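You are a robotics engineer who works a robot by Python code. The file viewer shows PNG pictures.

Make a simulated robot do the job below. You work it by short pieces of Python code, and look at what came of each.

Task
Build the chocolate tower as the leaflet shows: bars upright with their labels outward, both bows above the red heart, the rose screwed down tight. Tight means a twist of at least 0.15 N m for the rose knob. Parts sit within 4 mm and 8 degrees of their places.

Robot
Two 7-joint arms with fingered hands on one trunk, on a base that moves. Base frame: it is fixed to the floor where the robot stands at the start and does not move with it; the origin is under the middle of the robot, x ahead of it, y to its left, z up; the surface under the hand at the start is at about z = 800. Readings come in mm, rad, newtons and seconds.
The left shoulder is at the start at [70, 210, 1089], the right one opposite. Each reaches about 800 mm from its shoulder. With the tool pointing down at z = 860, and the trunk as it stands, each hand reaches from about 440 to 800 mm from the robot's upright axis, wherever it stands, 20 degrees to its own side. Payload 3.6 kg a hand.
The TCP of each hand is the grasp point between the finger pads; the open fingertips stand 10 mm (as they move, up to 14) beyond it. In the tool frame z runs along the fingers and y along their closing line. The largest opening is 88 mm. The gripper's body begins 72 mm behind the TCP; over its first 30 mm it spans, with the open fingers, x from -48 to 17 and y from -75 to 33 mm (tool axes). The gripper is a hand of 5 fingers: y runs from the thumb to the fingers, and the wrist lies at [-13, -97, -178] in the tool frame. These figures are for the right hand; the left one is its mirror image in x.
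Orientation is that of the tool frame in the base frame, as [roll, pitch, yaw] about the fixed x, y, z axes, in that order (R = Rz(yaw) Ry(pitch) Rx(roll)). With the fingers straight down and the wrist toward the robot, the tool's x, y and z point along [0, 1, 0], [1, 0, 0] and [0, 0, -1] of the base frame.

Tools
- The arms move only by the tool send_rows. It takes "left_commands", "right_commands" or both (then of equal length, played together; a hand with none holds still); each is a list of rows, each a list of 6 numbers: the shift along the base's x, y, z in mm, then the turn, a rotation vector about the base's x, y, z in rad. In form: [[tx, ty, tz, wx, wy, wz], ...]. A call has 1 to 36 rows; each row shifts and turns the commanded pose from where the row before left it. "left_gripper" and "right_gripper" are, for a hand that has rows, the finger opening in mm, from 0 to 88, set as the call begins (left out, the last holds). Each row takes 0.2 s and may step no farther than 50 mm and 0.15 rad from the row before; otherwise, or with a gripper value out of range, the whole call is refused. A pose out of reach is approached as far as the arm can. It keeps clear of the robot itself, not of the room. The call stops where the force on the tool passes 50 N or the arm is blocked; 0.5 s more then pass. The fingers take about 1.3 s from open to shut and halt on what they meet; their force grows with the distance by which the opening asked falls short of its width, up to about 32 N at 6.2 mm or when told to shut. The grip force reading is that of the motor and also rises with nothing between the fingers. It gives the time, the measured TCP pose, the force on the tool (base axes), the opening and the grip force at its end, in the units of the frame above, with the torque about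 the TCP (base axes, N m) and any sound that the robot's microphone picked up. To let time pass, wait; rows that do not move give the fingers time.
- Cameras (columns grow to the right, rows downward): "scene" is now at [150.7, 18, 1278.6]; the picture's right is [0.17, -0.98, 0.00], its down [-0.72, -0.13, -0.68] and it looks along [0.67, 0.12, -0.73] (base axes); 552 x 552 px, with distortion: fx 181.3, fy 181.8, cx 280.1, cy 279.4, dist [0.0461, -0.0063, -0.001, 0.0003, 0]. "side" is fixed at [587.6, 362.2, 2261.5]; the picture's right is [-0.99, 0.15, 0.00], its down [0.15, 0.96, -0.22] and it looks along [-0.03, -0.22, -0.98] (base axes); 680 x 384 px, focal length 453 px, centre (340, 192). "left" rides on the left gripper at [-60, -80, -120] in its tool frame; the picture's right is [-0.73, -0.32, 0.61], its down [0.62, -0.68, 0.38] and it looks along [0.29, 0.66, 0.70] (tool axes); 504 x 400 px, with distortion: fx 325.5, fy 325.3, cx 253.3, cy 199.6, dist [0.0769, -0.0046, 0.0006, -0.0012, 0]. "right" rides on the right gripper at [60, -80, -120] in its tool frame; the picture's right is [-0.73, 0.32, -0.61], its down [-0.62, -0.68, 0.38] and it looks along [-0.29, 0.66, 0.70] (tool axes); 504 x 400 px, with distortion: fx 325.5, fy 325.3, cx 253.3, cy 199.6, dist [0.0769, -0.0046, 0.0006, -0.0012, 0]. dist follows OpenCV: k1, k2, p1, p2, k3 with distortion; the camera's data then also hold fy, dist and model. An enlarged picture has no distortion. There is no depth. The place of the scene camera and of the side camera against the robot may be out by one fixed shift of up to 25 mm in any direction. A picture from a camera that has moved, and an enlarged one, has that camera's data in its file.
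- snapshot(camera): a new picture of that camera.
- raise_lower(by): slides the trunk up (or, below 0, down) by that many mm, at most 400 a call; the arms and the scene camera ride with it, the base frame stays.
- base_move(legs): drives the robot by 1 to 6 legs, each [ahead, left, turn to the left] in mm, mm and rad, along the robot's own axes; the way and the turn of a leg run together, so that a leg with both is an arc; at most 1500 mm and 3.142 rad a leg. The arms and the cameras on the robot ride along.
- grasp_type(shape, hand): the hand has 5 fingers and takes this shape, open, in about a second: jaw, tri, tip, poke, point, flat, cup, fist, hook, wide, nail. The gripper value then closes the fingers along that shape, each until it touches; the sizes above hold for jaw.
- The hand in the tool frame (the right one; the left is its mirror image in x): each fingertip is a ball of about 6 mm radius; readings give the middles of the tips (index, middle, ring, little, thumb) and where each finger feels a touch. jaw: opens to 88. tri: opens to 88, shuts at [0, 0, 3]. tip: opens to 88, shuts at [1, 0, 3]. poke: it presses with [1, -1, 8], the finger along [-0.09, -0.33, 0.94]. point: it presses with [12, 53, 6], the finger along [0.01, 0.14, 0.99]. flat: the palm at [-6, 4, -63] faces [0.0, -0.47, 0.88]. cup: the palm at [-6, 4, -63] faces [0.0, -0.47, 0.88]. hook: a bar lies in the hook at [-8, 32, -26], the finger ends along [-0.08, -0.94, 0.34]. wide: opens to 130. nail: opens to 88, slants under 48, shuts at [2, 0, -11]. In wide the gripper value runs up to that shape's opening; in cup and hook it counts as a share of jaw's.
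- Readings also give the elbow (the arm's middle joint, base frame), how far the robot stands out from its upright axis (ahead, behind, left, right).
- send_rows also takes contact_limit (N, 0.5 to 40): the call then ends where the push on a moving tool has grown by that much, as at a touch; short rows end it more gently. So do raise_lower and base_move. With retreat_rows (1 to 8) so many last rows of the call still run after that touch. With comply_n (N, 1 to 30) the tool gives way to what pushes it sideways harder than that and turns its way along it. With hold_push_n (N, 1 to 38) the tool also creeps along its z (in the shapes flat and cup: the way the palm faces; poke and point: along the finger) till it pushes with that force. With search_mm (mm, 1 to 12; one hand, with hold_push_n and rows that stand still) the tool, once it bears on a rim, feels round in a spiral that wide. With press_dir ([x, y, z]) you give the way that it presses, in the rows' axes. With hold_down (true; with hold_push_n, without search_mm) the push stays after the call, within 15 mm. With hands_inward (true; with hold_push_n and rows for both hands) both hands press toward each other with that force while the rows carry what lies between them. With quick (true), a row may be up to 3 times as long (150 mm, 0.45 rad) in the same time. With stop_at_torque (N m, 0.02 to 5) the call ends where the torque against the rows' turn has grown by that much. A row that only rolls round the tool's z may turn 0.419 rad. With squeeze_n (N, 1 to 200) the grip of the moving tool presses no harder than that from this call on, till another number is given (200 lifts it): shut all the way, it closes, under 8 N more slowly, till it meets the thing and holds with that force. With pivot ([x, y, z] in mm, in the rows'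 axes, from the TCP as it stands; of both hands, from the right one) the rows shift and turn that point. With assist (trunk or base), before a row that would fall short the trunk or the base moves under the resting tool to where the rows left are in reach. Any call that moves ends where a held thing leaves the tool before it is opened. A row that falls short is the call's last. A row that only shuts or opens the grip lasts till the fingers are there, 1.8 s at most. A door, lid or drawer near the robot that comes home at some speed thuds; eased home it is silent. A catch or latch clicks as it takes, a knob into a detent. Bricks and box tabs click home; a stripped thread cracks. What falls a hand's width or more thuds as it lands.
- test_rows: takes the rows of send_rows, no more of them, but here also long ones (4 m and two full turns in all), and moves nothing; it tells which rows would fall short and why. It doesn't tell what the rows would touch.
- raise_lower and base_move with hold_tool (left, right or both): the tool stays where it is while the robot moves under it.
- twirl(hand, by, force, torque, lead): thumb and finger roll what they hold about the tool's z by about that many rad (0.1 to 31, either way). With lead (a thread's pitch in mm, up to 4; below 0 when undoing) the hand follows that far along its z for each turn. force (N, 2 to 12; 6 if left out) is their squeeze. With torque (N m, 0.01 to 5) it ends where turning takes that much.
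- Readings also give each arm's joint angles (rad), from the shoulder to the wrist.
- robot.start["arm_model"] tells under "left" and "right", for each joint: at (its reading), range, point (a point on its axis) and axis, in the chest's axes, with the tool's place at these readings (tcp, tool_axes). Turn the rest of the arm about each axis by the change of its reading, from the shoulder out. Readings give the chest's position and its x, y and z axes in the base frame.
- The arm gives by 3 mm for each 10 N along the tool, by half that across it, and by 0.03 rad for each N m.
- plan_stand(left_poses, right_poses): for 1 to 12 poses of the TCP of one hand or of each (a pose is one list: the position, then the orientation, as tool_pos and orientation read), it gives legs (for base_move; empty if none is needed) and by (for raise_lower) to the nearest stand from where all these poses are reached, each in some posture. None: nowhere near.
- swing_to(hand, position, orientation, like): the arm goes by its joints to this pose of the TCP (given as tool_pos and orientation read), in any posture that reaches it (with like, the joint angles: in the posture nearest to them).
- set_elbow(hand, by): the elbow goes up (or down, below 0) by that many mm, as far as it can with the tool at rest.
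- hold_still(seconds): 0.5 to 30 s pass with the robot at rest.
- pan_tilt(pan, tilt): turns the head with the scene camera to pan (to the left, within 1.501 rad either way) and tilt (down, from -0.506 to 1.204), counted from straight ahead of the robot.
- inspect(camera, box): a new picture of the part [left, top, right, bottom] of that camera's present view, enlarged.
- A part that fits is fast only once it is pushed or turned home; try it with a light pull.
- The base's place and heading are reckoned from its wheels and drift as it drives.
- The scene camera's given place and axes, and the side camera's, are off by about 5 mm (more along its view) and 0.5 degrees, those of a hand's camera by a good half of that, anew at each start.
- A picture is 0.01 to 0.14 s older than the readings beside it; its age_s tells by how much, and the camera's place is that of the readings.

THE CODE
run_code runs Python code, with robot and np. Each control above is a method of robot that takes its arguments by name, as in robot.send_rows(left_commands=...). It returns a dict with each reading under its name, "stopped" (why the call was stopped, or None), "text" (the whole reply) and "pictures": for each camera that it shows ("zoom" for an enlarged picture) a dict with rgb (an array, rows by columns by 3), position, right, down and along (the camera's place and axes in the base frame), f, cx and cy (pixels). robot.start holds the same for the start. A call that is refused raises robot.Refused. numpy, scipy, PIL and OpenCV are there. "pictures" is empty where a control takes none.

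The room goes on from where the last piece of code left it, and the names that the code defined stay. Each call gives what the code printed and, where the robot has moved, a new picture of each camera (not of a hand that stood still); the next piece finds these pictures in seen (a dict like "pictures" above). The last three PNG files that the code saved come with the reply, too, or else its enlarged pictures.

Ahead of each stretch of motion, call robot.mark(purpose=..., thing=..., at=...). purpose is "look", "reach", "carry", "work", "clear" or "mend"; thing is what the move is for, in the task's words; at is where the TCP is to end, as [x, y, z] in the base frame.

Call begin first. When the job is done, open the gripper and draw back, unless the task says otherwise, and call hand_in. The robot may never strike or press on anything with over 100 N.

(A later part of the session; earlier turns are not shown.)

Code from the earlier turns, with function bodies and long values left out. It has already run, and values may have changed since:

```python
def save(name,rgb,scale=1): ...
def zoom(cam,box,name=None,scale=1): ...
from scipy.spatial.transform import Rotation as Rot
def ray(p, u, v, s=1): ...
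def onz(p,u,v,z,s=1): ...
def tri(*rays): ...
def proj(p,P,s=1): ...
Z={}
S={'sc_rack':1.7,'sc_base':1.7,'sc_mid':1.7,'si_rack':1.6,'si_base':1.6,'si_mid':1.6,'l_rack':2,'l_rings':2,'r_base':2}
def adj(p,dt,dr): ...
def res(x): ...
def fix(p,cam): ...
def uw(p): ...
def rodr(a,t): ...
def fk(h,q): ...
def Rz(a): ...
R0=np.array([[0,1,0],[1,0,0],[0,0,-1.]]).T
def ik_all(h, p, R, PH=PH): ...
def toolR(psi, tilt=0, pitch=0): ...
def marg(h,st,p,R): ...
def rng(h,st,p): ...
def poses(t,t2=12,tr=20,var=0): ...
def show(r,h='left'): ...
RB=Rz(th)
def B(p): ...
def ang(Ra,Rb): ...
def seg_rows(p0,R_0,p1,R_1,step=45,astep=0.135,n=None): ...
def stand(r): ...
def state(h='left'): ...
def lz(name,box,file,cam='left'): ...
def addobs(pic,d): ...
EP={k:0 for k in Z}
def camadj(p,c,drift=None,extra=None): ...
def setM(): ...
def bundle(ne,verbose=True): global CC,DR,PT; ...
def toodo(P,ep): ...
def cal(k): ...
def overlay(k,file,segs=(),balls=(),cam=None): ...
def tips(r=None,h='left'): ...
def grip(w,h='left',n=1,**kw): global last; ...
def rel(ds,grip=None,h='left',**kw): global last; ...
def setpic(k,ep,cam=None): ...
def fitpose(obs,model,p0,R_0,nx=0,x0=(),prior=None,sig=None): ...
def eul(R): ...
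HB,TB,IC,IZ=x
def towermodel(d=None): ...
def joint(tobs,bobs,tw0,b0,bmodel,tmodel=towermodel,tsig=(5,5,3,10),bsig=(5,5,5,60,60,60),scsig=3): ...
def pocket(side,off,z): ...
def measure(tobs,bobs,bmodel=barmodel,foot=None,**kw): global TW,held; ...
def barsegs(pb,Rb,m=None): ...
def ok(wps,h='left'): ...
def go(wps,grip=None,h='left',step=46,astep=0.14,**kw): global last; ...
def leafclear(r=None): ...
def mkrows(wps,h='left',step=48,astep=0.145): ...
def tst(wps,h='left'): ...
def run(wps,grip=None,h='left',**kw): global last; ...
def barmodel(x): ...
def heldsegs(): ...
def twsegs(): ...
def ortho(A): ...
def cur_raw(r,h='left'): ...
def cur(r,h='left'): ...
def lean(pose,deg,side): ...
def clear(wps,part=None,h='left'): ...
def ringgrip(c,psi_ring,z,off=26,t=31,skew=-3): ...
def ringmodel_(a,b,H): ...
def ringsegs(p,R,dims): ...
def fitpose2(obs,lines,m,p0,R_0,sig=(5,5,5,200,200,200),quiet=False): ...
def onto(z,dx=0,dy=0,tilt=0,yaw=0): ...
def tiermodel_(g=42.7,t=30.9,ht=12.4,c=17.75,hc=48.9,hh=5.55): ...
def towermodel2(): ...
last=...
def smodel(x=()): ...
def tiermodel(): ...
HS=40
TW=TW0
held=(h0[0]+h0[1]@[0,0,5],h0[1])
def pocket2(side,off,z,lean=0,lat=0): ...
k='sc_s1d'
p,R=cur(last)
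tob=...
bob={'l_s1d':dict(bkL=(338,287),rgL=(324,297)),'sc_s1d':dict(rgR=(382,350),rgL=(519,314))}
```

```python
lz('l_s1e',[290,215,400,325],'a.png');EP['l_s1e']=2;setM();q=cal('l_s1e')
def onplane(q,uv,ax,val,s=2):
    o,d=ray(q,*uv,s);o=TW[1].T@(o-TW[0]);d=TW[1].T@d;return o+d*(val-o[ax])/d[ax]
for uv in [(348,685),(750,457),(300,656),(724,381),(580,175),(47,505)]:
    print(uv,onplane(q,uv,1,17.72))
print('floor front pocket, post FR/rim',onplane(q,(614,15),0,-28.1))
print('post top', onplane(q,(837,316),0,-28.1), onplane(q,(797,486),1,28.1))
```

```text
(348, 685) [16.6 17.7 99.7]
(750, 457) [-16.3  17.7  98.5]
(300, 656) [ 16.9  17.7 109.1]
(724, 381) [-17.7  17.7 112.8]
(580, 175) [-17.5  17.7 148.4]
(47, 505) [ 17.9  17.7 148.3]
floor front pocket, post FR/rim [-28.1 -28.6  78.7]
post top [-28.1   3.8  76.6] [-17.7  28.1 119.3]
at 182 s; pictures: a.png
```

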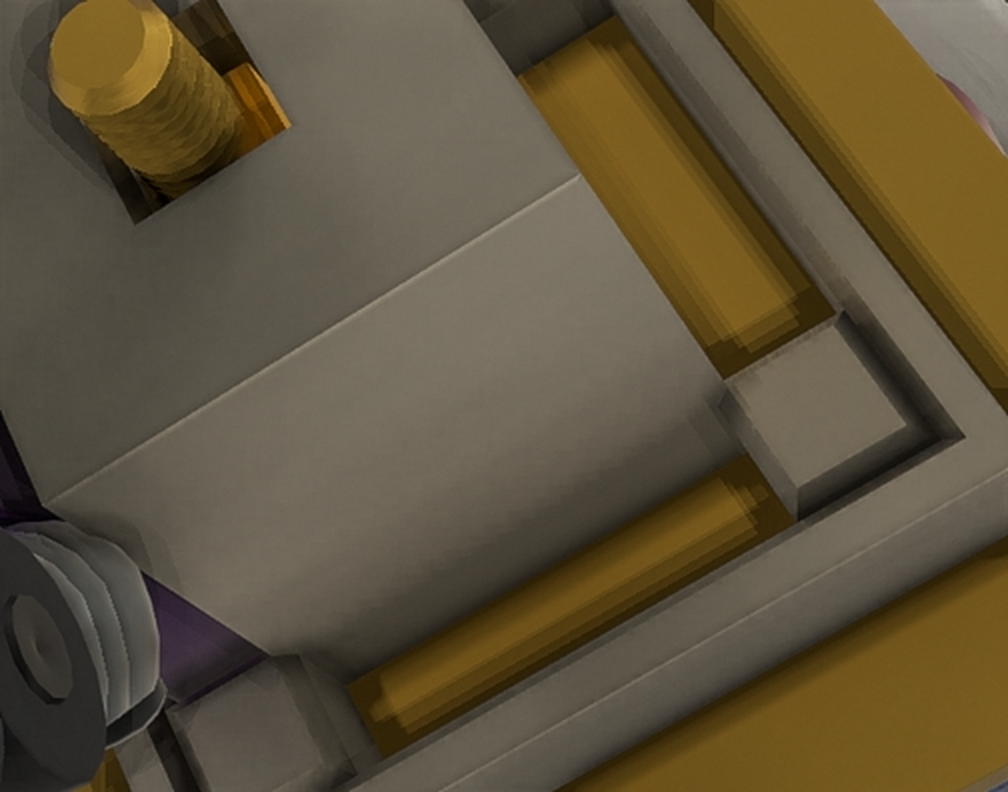

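```python
print(HB,TB)
robot.mark(purpose='clear',thing='small purple bar (back)',at=B([797,-417,1005]).tolist())
grip(40)
p_now=uw(cur(last)[0])
run([(p_now+[1,0,20],None),(p_now+[2,2,42],None)])
lz('l_s1f',[220,190,400,370],'a.png');EP['l_s1f']=2
k='sc_s1f';Z[k]=zoom('scene',[255,272,305,322],'c.png',1.7);S[k]=1.7;EP[k]=2;setM()
```

```text
90.24059605977207 9.515627419744241
stopped: None | t 184.1 | pos [845.3, -298.4, 963.4] [-3.138, 0.152, 0.161] | F [-0.2, 0.0, -0.8] M [-0.01, 0.03, 0.0] | w 40.0 0.0
  q [1.119, 0.478, -1.274, 1.061, 1.698, -0.986, -0.674] elbow [661.2, 7.8, 1187.6] tips [0.3, 27.0, 3.4] [-0.4, -27.6, 2.7] {}
  table pose [ 793.4 -419.4  964.5] psi,tilt,pitch [-89.2  -8.8   0.1]
stopped: None | t 185.1 | pos [847.9, -297.6, 1006.9] [-3.139, 0.152, 0.161] | F [-1.2, -0.2, -0.5] M [-0.04, 0.02, -0.02] | w 40.0 0.2
  q [1.173, 0.518, -1.255, 1.143, 1.688, -1.044, -0.597] elbow [668.5, 17.7, 1206.8] tips [0.3, 27.0, 3.4] [-0.4, -27.6, 2.7] {}
  table pose [ 795.  -418.2 1007.5] psi,tilt,pitch [-89.2  -8.7   0.1]
at 185 s; pictures: scene, left, side, a.png, c.png
```

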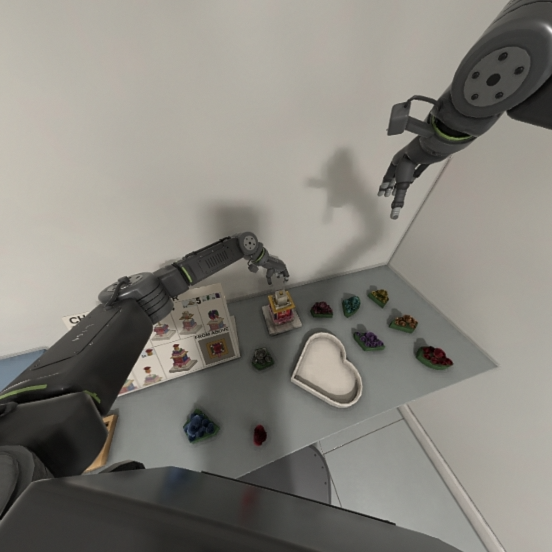

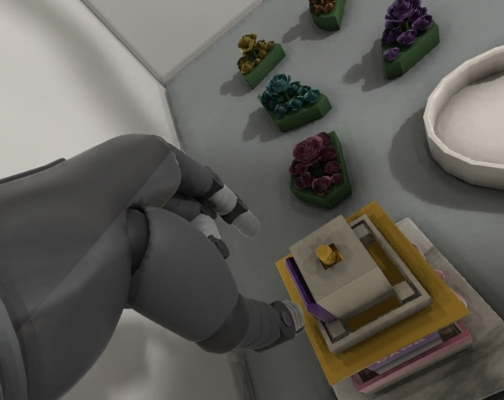

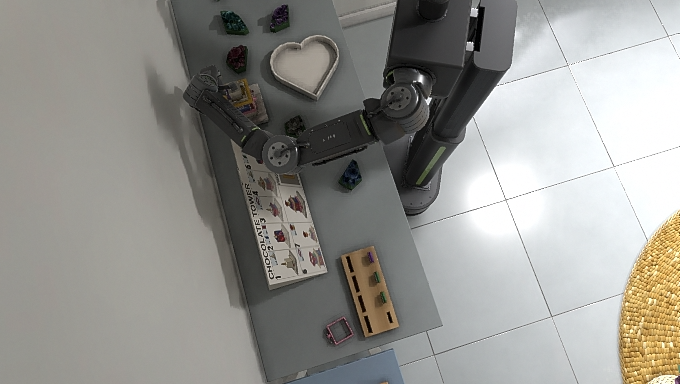

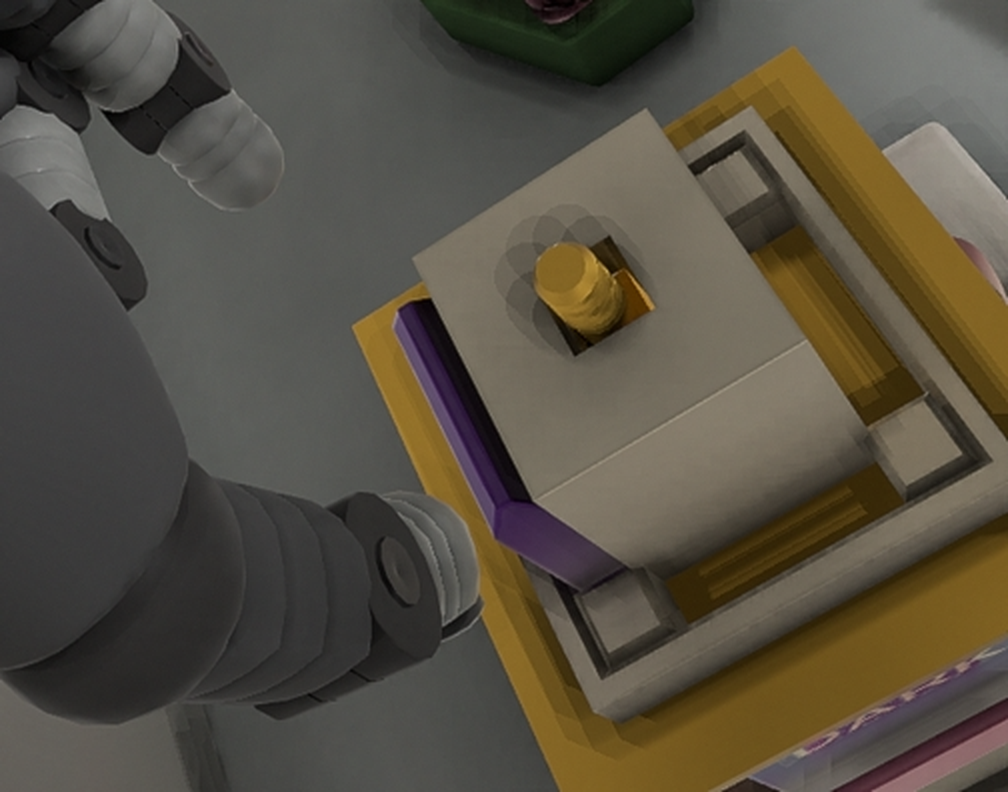

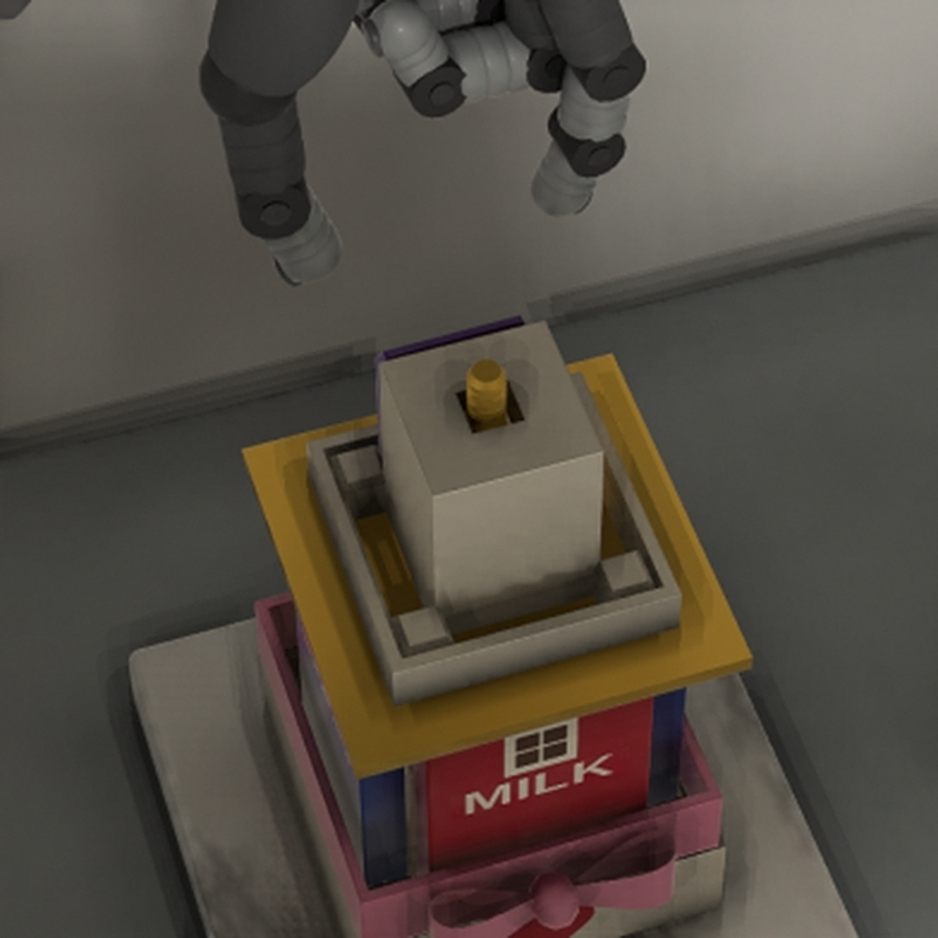

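```python
wps=[((745,-355,1022),toolR(-78,-8)),((672,-215,1000),toolR(-48,-10)),((660,0,980),toolR(-12,-12)),((610,180,950),toolR(36,-10)),((530,300,905),toolR(80,-8)),((508,324,875),toolR(90,-8))]
if tst(wps) and clear(wps)>20:
    robot.mark(purpose='reach',thing='small green bar (left)',at=B([508,324,847.6]).tolist())
    run(wps)
    lz('l_g2a',[220,200,380,360],'a.png');EP['l_g2a']=2;setM()
```

```text
25 every row is in reach
leaflet clearance (28.2, array([ 679., -228., 1002.]), 5)
stopped: None | t 191.3 | pos [454.5, 395.8, 873.6] [-3.14, 0.143, -2.991] | F [-0.2, 0.2, 0.0] M [-0.01, 0.01, 0.0] | w 40.0 0.2
  q [1.539, 2.318, -2.527, 1.827, 0.297, -0.855, 2.487] elbow [265.2, 267.4, 1292.0] tips [0.3, 27.0, 3.4] [-0.4, -27.6, 2.7] {}
  table pose [506.7 326.7 875.3] psi,tilt,pitch [90.1 -8.3 -0. ]
at 191 s; pictures: scene, left, side, a.png
```

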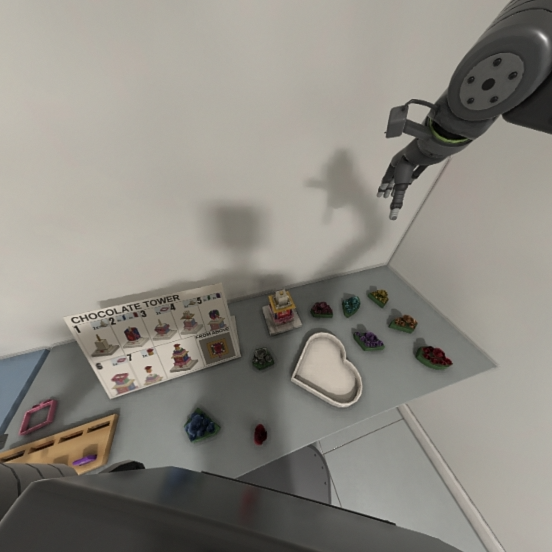

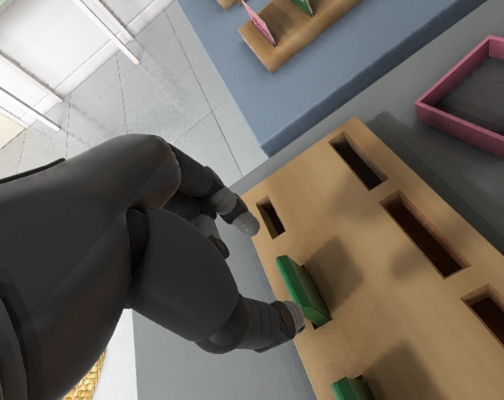

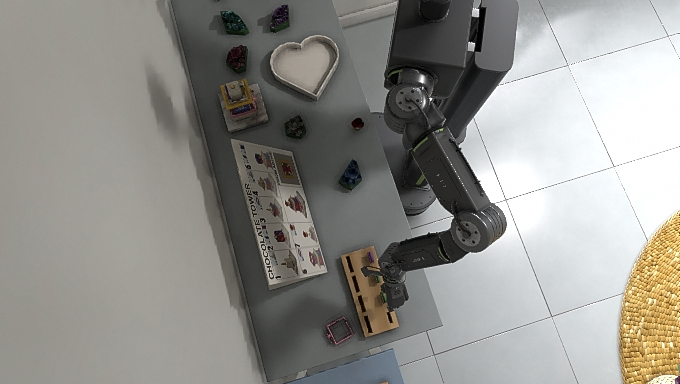

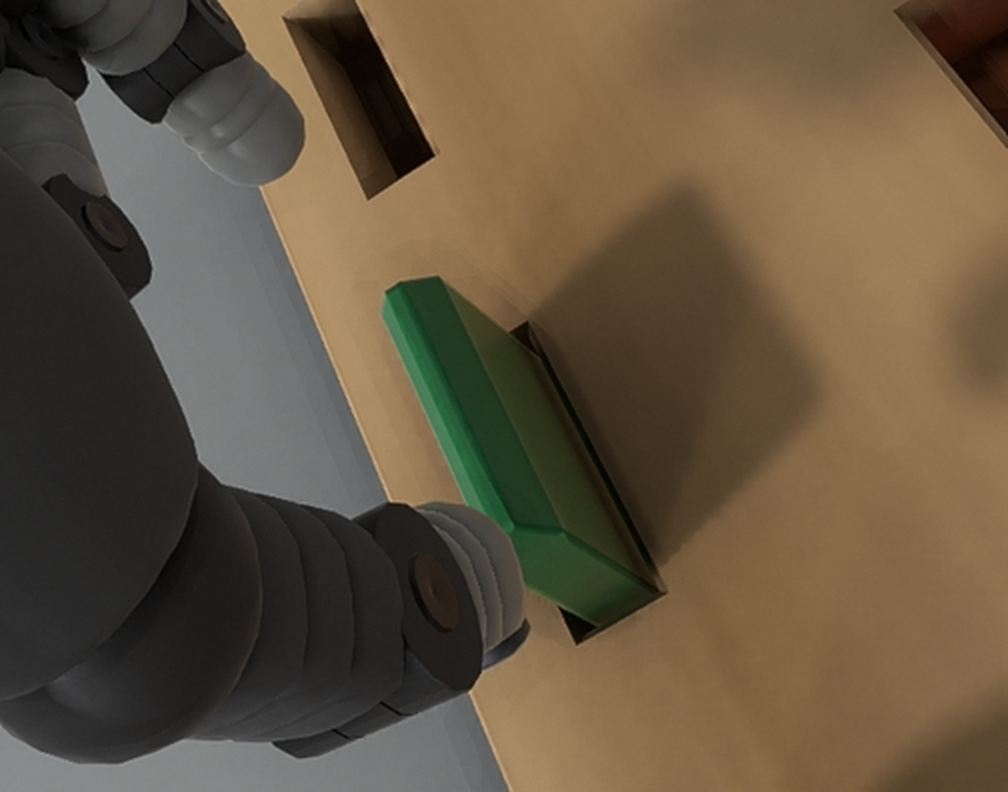

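```python
o=dict(rgL=(387,291),bkL=(402,281),cbL=(440,277),bkR=(513,528),cbR=(564,534))
pb,Rb_,_=fitpose({'l_g2a':o},smodel,B([504.6,324,851.6]),RB,sig=(5,5,1,10,10,50))
c=pb+Rb_@[4,0,0];print(uw(c),eul(Rb_))
q=cal('l_g2a');print([uw(onz(q,*o[n],851.6 if n[0]!='c' else 847.6,2)) for n in o])
print([uw(t) for t in tips()])
```

```text
fit rms 0.75 max 1.64 x []
[508.1 323.2 852.4] [-0.52, 0.02, 0.04]
[array([507. , 338.8, 851.6]), array([509. , 338.9, 851.6]), array([512.1, 339.1, 847.6]), array([508.6, 308.9, 851.6]), array([512. , 307.4, 847.6])]
[array([506.9, 353.7, 871.9]), array([492.2, 323.2, 914.2]), array([479. , 322.1, 918.1]), array([468.6, 319.8, 921.8]), array([507.6, 299.1, 872.6])]
at 191 s; pictures: none, as the robot has not moved
```

```python
rel([(0.9,-3,-12),(0,0,-15.7)],contact_limit=3)
if last['stopped'] is None:
    grip(0,squeeze_n=10)
lz('l_g2b',[200,190,360,350],'a.png');EP['l_g2b']=2;setM()
```

```text
stopped: None | t 192.9 | pos [456.8, 394.5, 847.1] [-3.138, 0.143, -2.993] | F [0.0, 0.1, -0.4] M [0.0, -0.01, 0.01] | w 40.0 0.2
  q [1.777, 2.45, -2.562, 1.758, 0.264, -0.901, 2.269] elbow [239.2, 245.1, 1236.1] tips [0.3, 27.0, 3.4] [-0.4, -27.6, 2.7] {}
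  table pose [509.4 324.7 847.3] psi,tilt,pitch [90.2 -8.2  0.2]
stopped: None | t 194.5 | pos [456.9, 394.6, 847.1] [-3.139, 0.143, -2.994] | F [-0.8, 1.0, -0.5] M [-0.04, 0.01, -0.04] | w 28.4 10.1
  q [1.777, 2.45, -2.562, 1.756, 0.264, -0.901, 2.269] elbow [239.2, 245.1, 1236.1] tips [0.3, 19.4, 3.0] [-0.3, -20.5, 1.6] {'left_touch': [[-0.1, 16.3, 2.9], None, None, None, [0.0, -16.5, 2.3]]}
  table pose [509.6 324.7 847.2] psi,tilt,pitch [90.2 -8.2  0.2]
at 195 s; pictures: scene, left, side, a.png
```

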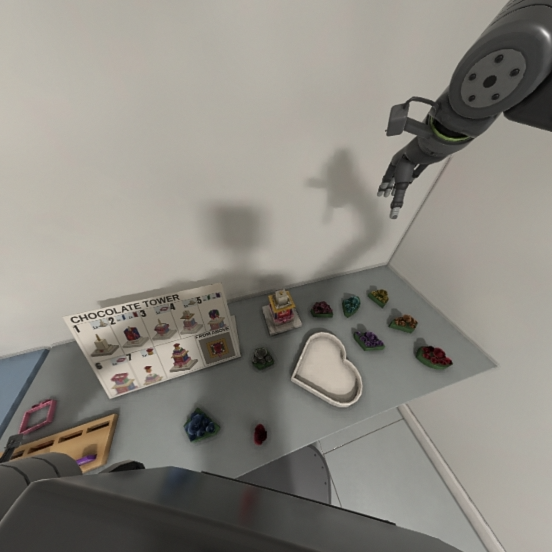

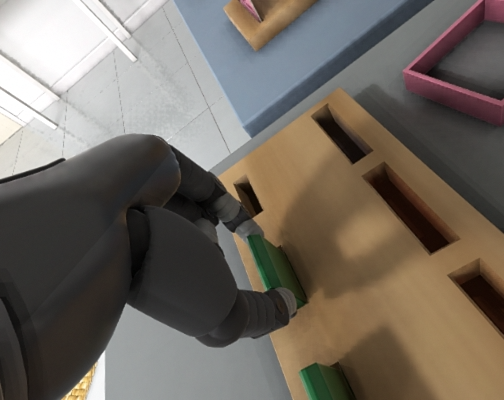

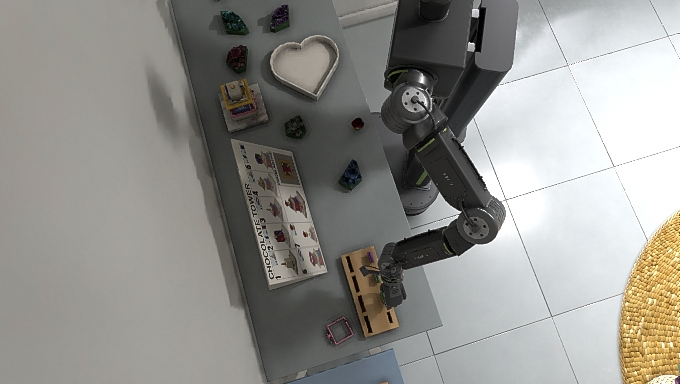

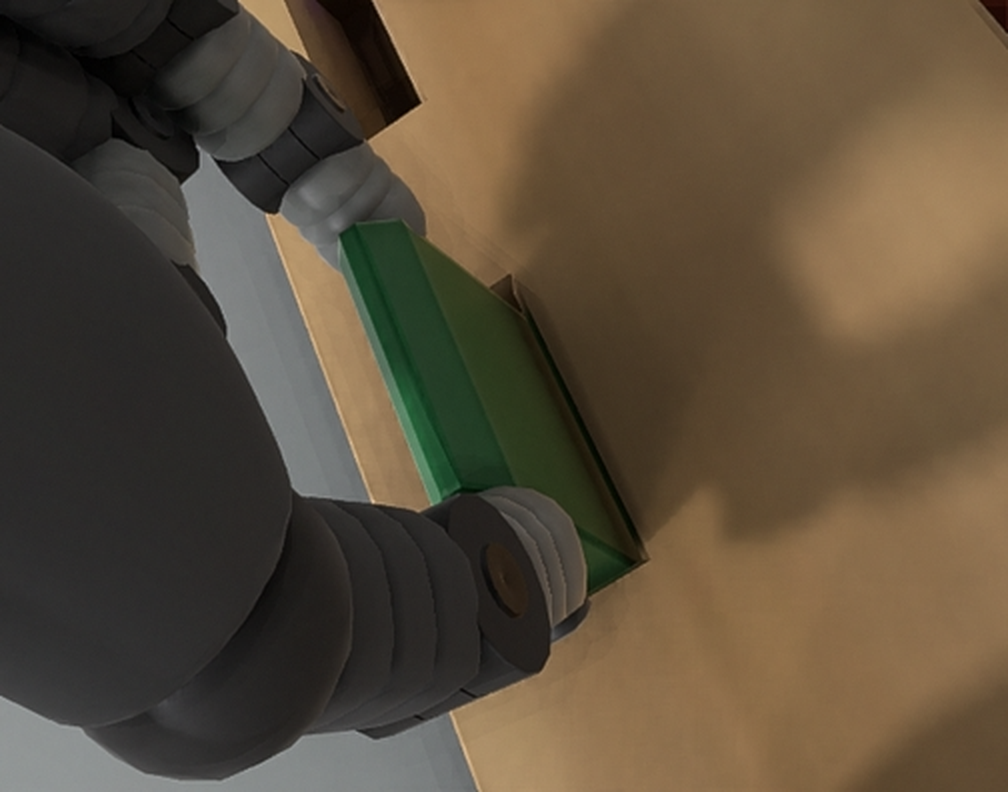

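```python
def setheld(c):
    global held
    p,R=cur(last);held=(R.T@(B(c)+[0,0,-HS]-p),R.T@RB);print(held[0])
setheld([508.8,324,852])
hv,Rh=pocket2('left',25.5,158,0.5);print(hv,Rot.from_matrix(Rh@R0.T).as_euler('ZXY',degrees=True))
p_now=uw(cur(last)[0])
wps=[(p_now+[0,0,12],None),(p_now+[0,0,45],None,2),((540,305,930),toolR(83,-8)),((595,255,975),toolR(65,-8)),((640,140,990),toolR(30,-10)),((655,0,990),toolR(-8,-14)),((660,-215,1000),toolR(-15,-12)),((690,-310,1015),toolR(-9,-10)),((hv[0]-22,hv[1]+10,hv[2]+3),toolR(-2,-8)),(hv,Rh)]
ok=tst(wps);cl=clear(wps,[[0,0,-5]])
if ok and cl>20:
    robot.mark(purpose='carry',thing='small green bar (left)',at=B(pocket2('left',22.5,105)[0]).tolist())
    run(wps);print(leafclear())
    lz('l_g2c',[200,190,400,390],'a.png');EP['l_g2c']=2
    k='sc_g2c';Z[k]=zoom('scene',[250,265,305,320],'c.png',1.7);S[k]=1.7;EP[k]=2;setM()
```

```text
[ 5.8 -0.6 34.8]
[ 770.4 -394.  1016.8] [ 1.  -8.7  0.2]
29 every row is in reach
leaflet clearance (45.9, array([ 677., -269., 1009.]), 5)
stopped: None | t 201.7 | pos [821.1, -281.6, 1014.9] [-3.136, 0.151, 1.732] | F [-0.3, 1.0, 0.0] M [0.0, 0.01, 0.02] | w 28.3 10.0
  q [1.571, 0.527, -1.937, 1.745, 0.806, -1.253, 2.007] elbow [681.4, 13.3, 1293.5] tips [0.3, 19.4, 3.0] [-0.3, -20.5, 2.5] {'left_touch': [[0.1, 16.0, 3.3], None, None, None, [-1.1, -16.0, 1.9]]}
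  table pose [ 770.7 -398.  1015.5] psi,tilt,pitch [ 0.7 -8.8  0.3]
207.3
at 202 s; pictures: scene, left, side, a.png, c.png
```

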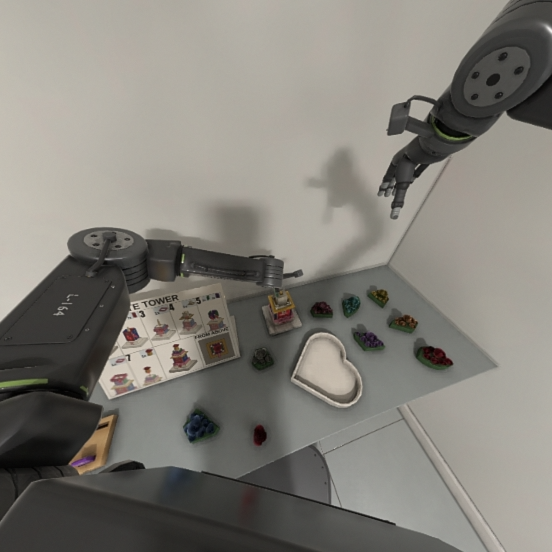

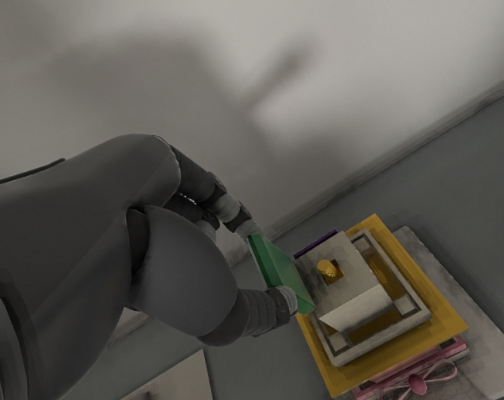

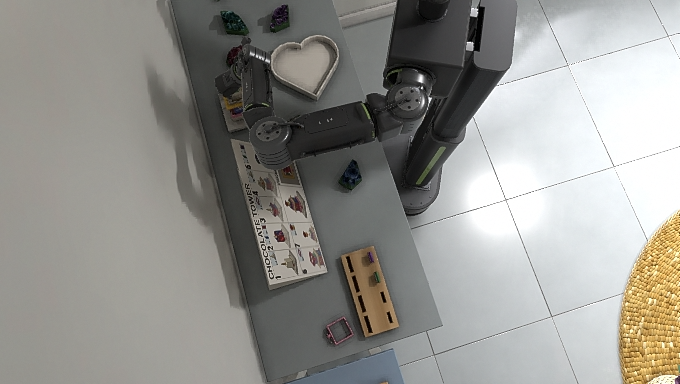

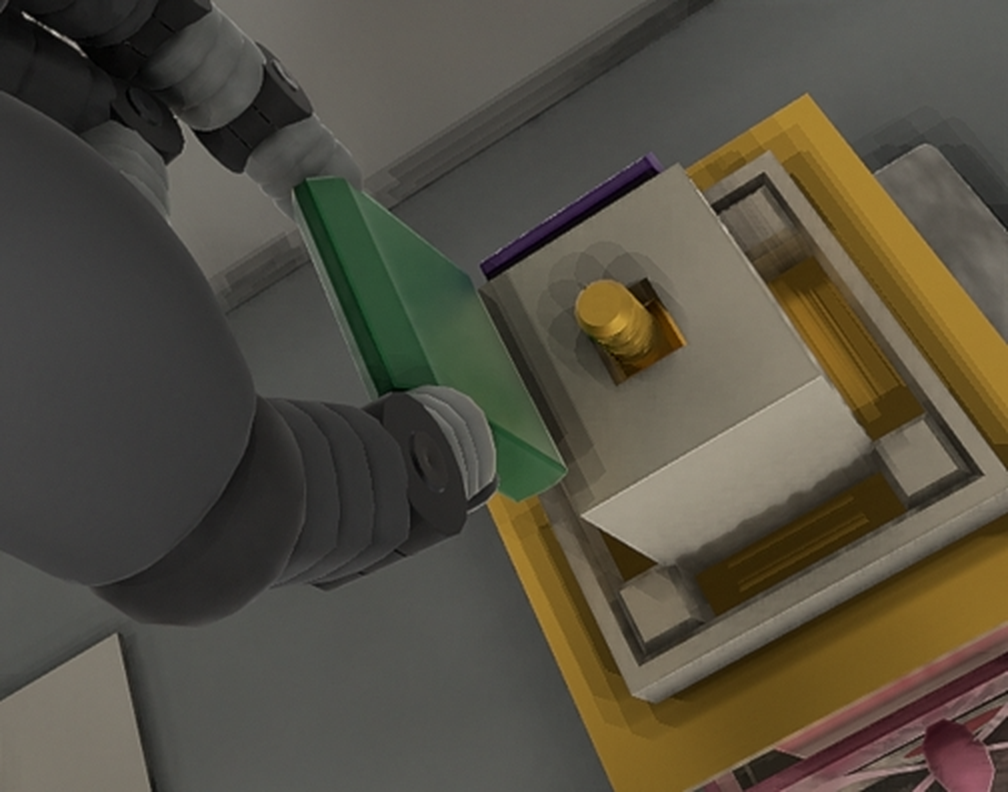

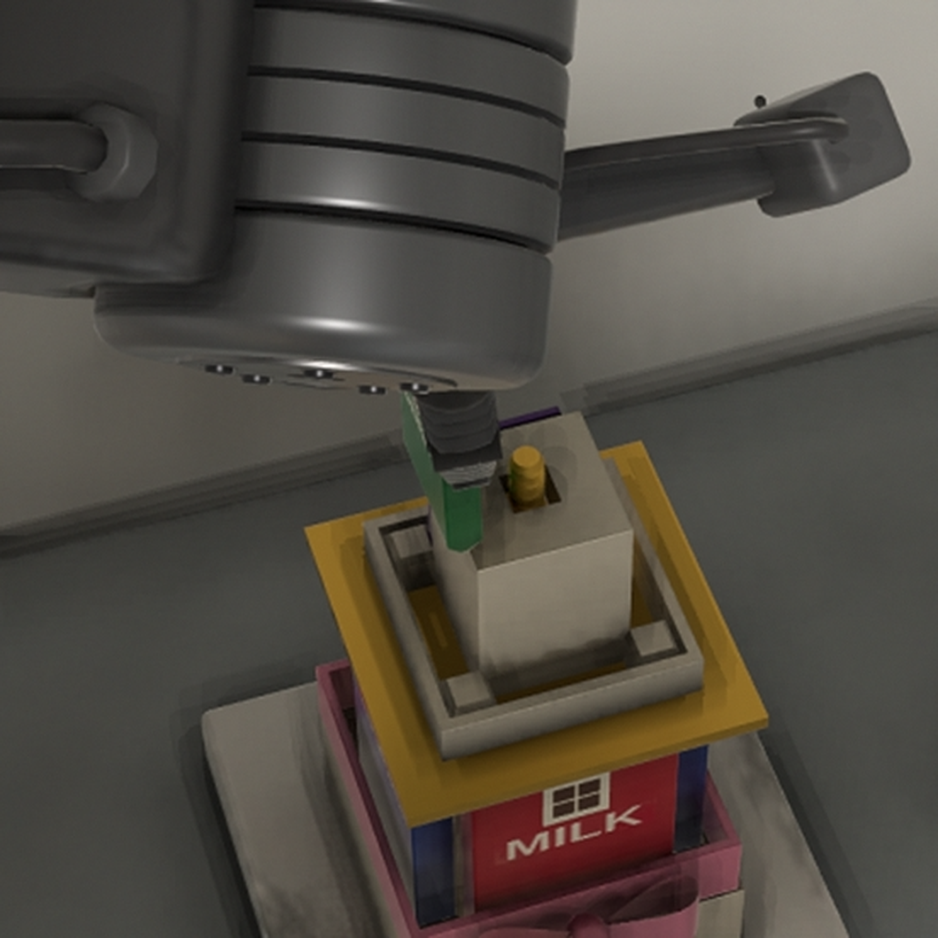

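```python
tob={'l_g2c':dict(cBR=(678,163),cBL=(479,291),cFL=(580,517),cFR=(821,376),tBR=(769,151),tFL=(635,693),gBR=(807,94)),
     'sc_g2c':dict(cBR=(578,411),cFR=(632,530),cFL=(479,569),tBL=(363,521),tFL=(442,730),tFR=(703,659),gBL=(304,527),gBR=(641,442),gFR=(768,718))}
bob={'l_g2c':dict(botLb=(470,277),botRb=(567,469),botR=(516,502),cbL=(344,177),bkL=(307,178),rgL=(294,189)),
     'sc_g2c':dict(botR=(446,543),botRb=(482,537))}
measure(tob,bob,bmodel=smodel,tmodel=tiermodel,foot=[4,0,-HS],tsig=(4,4,3,15),bsig=(3,3,2,50,50,50))
zoom('scene',[265,285,285,305],'c.png',1.5);
```

```text
l_g2c {'cBR': [0.2, 0.2], 'cBL': [-0.9, 0.4], 'cFL': [0.3, -0.4], 'cFR': [0.2, -0.1], 'tBR': [0.2, 0.1], 'tFL': [-0.3, -0.1], 'gBR': [0.2, 0.3]}
  sc_g2c {'cBR': [0.3, -0.1], 'cFR': [0.0, -0.3], 'cFL': [-0.3, 0.1], 'tBL': [0.1, 0.0], 'tFL': [-0.1, -0.1], 'tFR': [-0.1, -0.3], 'gBL': [0.1, 0.4], 'gBR': [-0.2, -0.0], 'gFR': [-0.1, -0.1]}
  l_g2c {'botLb': [-0.1, -0.3], 'botRb': [-0.0, 0.2], 'botR': [-0.0, 0.0], 'cbL': [-0.3, -0.3], 'bkL': [0.1, 0.2], 'rgL': [0.1, -0.1]}
  sc_g2c {'botR': [0.2, 0.7], 'botRb': [0.0, -0.2]}
tower [ 768.  -418.8  824.6] [0.75, 0.0, 0.0] | part [ 771.  -393.8 1018.8] [-88.54, -1.76, -2.43] | scene shift [ 0.6  0.6 -2.3]
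foot in tool [ 4.6 -1.1 36.3] foot in tower [  1.7  19.7 154.4] top in tower [  3.4  21.  194.4]
at 202 s; pictures: c.png
```

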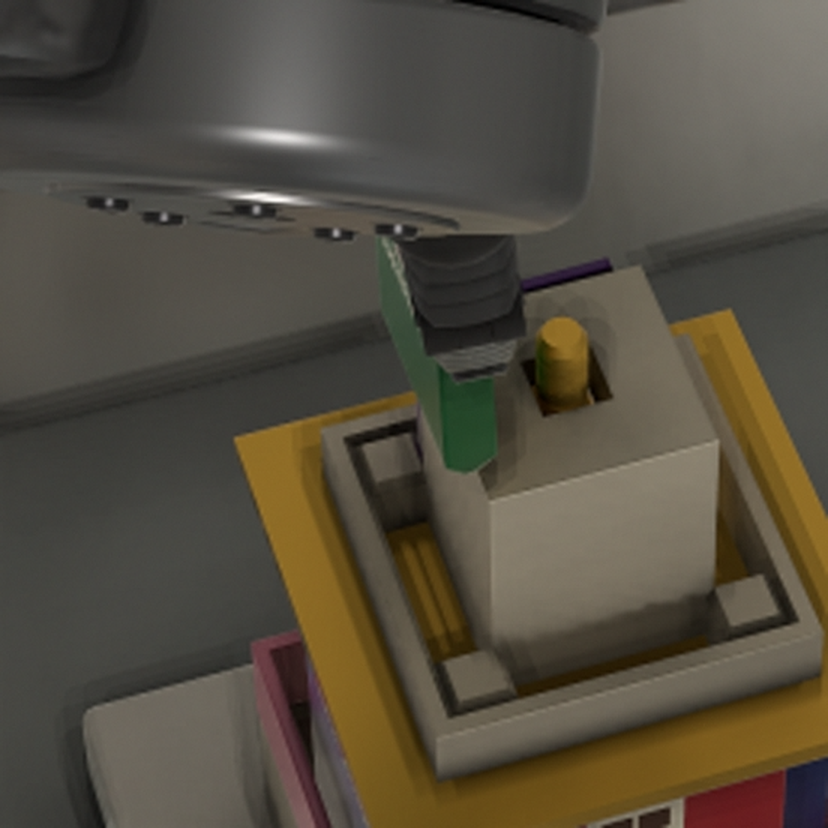

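```python
measure(tob,bob,bmodel=smodel,tmodel=tiermodel,foot=[4,0,-HS],tsig=(4,4,3,15),bsig=(3,3,2,15,15,15)) if False else None
a=pocket2('left',25,155,1);b=pocket2('left',23.8,121,1);print(a[0],b[0],Rot.from_matrix(b[1]@R0.T).as_euler('ZXY',degrees=True))
run([a,(b[0],b[1],2)],contact_limit=3)
lz('l_g2d',[200,190,400,390],'a.png');EP['l_g2d']=2
k='sc_g2d';Z[k]=zoom('scene',[260,282,300,322],'c.png',1.7);S[k]=1.7;EP[k]=2;setM()
```

```text
[ 767.4 -393.3 1016.2] [ 767.4 -394.5  982.2] [-0.3 -8.  -2.2]
stopped: None | t 203.9 | pos [817.3, -278.3, 983.1] [3.106, 0.137, 1.717] | F [0.8, 0.4, -0.1] M [0.01, 0.02, 0.0] | w 27.4 10.1
  q [1.55, 0.489, -2.035, 1.726, 0.719, -1.216, 2.098] elbow [683.4, 6.0, 1288.7] tips [0.3, 19.4, 3.0] [0.4, -19.6, 1.5] {'left_touch': [[-0.1, 15.0, 3.1], None, None, None, [0.8, -16.2, 1.9]]}
  table pose [ 769.2 -393.5  983.5] psi,tilt,pitch [-0.  -7.9 -2.1]
at 204 s; pictures: scene, left, side, a.png, c.png
```

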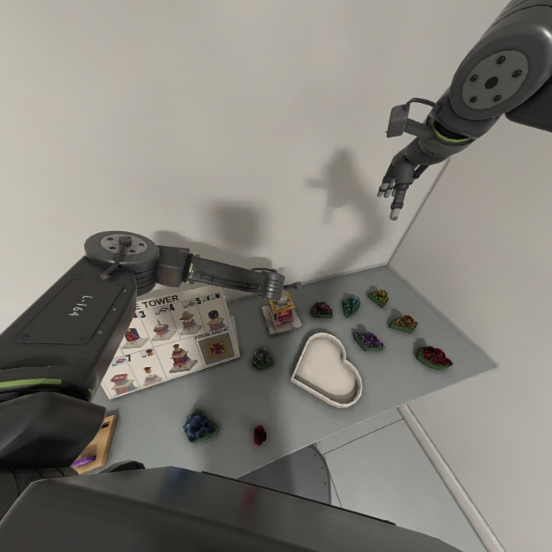

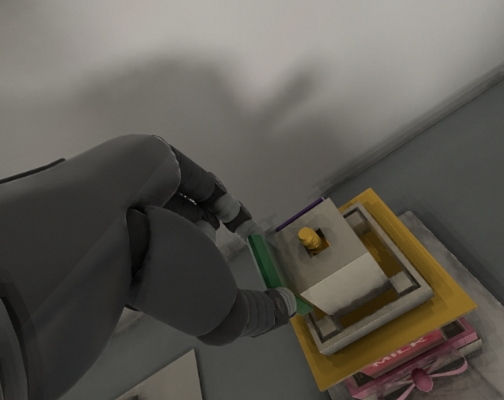

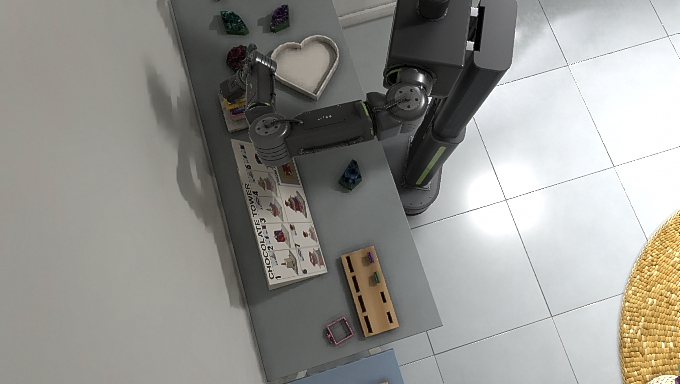

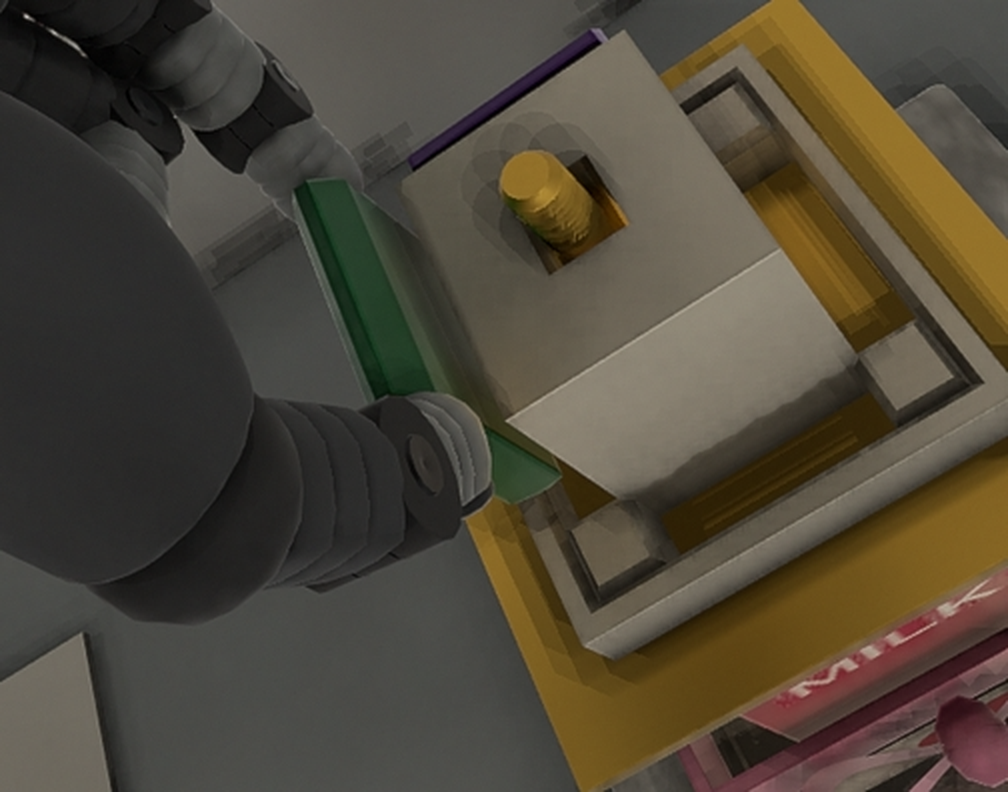

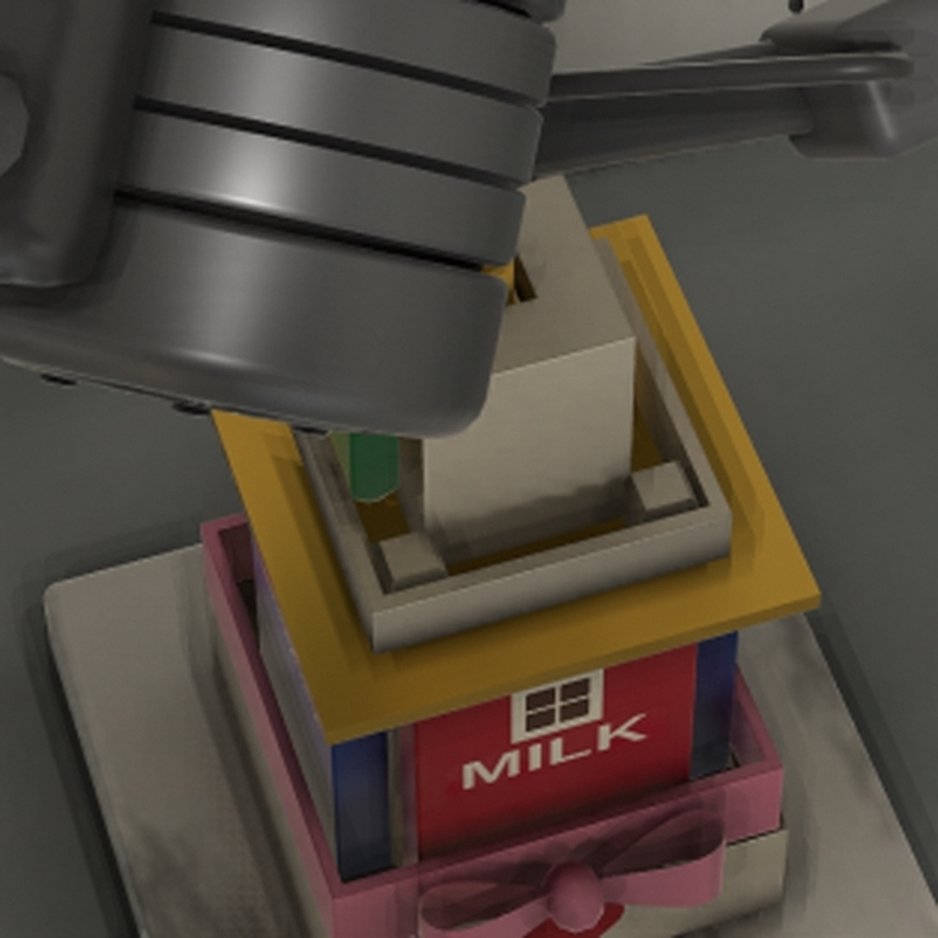

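```python
tob={'l_g2d':dict(cBR=(624,30),cBL=(401,181),cFL=(505,422),cFR=(779,249),tBR=(741,43),tFL=(584,645)),
     'sc_g2d':dict(cBR=(563,175),cFR=(635,336),tFL=(373,614),tFR=(731,510),gBR=(646,215),gFR=(820,595))}
bob={'l_g2d':dict(botRb=(561,471),botR=(511,504),cbL=(346,180),bkL=(307,181),rgL=(294,192)),
     'sc_g2d':dict(botR=(351,495),botRb=(399,485))}
measure(tob,bob,bmodel=smodel,tmodel=tiermodel,foot=[4,0,-HS],tsig=(4,4,3,15),bsig=(1.5,1.5,1,20,20,20))
```

```text
l_g2d {'cBR': [0.1, 0.1], 'cBL': [-0.8, 0.7], 'cFL': [0.1, -0.3], 'cFR': [0.2, -0.1], 'tBR': [0.4, 0.2], 'tFL': [-0.2, -0.1]}
  sc_g2d {'cBR': [-0.1, -0.1], 'cFR': [-0.1, -0.0], 'tFL': [0.1, -0.4], 'tFR': [0.0, 0.4], 'gBR': [-0.1, 0.2], 'gFR': [0.0, -0.1]}
  l_g2d {'botRb': [0.1, 0.2], 'botR': [-0.1, -0.1], 'cbL': [-0.6, -0.3], 'bkL': [0.1, 0.2], 'rgL': [0.1, -0.1]}
  sc_g2d {'botR': [0.1, 0.3], 'botRb': [-0.0, -0.1]}
tower [ 768.6 -418.3  825. ] [0.8, 0.0, 0.0] | part [ 769.3 -388.9  986.2] [-89.5, -0.3, 0.75] | scene shift [ 1.2  1.4 -1.6]
foot in tool [ 5.5 -0.6 36.8] foot in tower [  1.7  25.1 121.2] top in tower [  1.2  25.3 161.2]
at 204 s; pictures: none, as the robot has not moved
```

```python
rel([(-1.5,-2.2,-1.5),(0,0,-7),(0,0,-7),(0,0,-3)],contact_limit=3)
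lz('l_g2e',[200,170,400,370],'a.png');EP['l_g2e']=2;setM()
p,R=cur(last);print(TW[1].T@(p+R@held[0]-TW[0]))
```

```text
stopped: None | t 205.3 | pos [815.1, -279.9, 963.7] [3.105, 0.138, 1.717] | F [1.3, 1.1, 1.3] M [0.0, -0.06, 0.01] | w 28.3 10.0
  q [1.508, 0.473, -2.04, 1.7, 0.682, -1.21, 2.119] elbow [682.2, 0.7, 1274.5] tips [0.3, 19.4, 3.0] [-0.9, -20.0, 1.3] {'left_touch': [[0.3, 15.7, 2.9], None, None, None, [-0.3, -15.6, 2.4]]}
  table pose [ 766.4 -393.9  965.4] psi,tilt,pitch [-0.1 -7.9 -2.1]
[ -1.1  24.7 103.2]
at 205 s; pictures: scene, left, side, a.png
```

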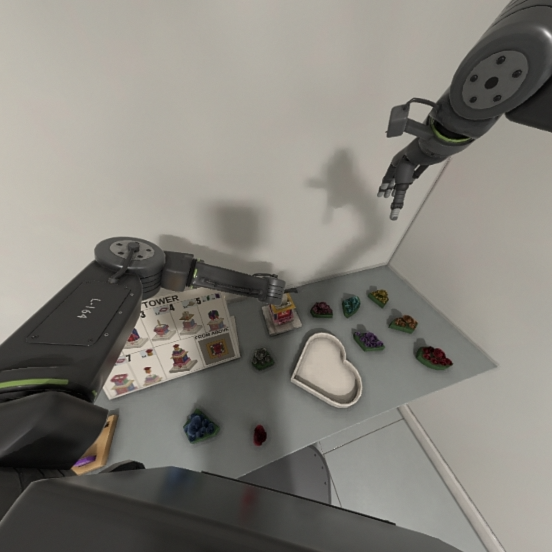

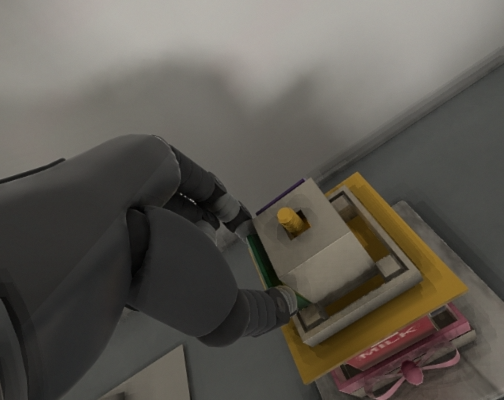

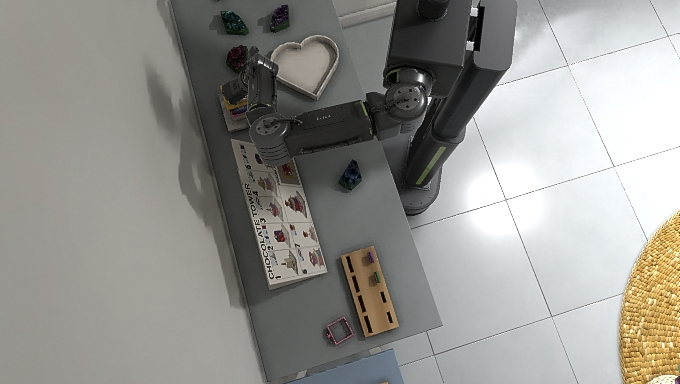

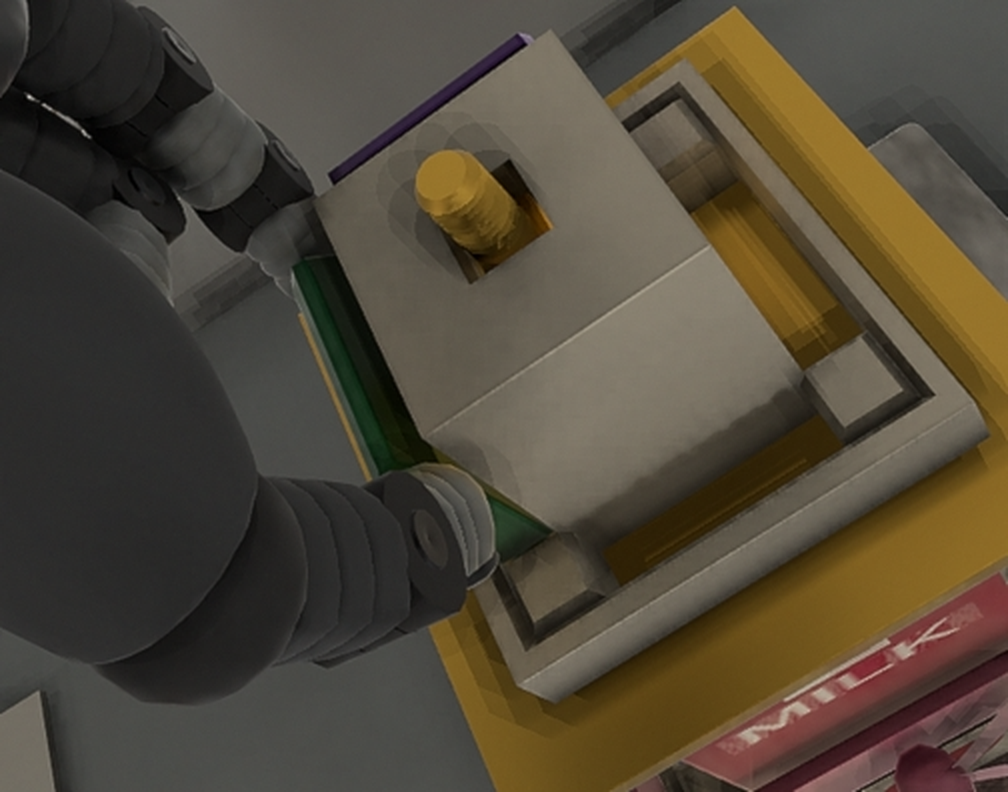

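```python
tob={'l_g2e':dict(cBR=(551,29),cFL=(425,437),cFR=(709,246),tBR=(685,59),tFL=(521,686),gBR=(735,7),tFR=(973,400))}
bob={'l_g2e':dict(bkL=(306,258),rgL=(294,268))}
measure(tob,bob,bmodel=smodel,tmodel=tiermodel,foot=[4,0,-HS],tsig=(4,4,3,15),bsig=(1,1,0.5,10,10,10))
print([TW[1].T@(t-TW[0]) for t in tips()][::4])
```

```text
l_g2e {'cBR': [0.0, 0.2], 'cFL': [-0.1, 0.0], 'cFR': [0.2, -0.2], 'tBR': [-0.0, -0.0], 'tFL': [-0.3, -0.1], 'gBR': [0.0, 0.3], 'tFR': [0.1, 0.0]}
  l_g2e {'bkL': [0.1, 0.1], 'rgL': [-0.0, -0.1]}
tower [ 768.1 -417.6  824.3] [2.06, 0.0, 0.0] | part [ 767.1 -389.2  968.3] [-89.54, -0.34, 0.82] | scene shift [0. 0. 0.]
foot in tool [ 5.5 -0.  36.7] foot in tower [  0.5  24.1 104. ] top in tower [ -0.1  24.3 144. ]
[array([ 18.6,  22.9, 138.7]), array([-20.8,  23.3, 139.1])]
at 205 s; pictures: none, as the robot has not moved
```

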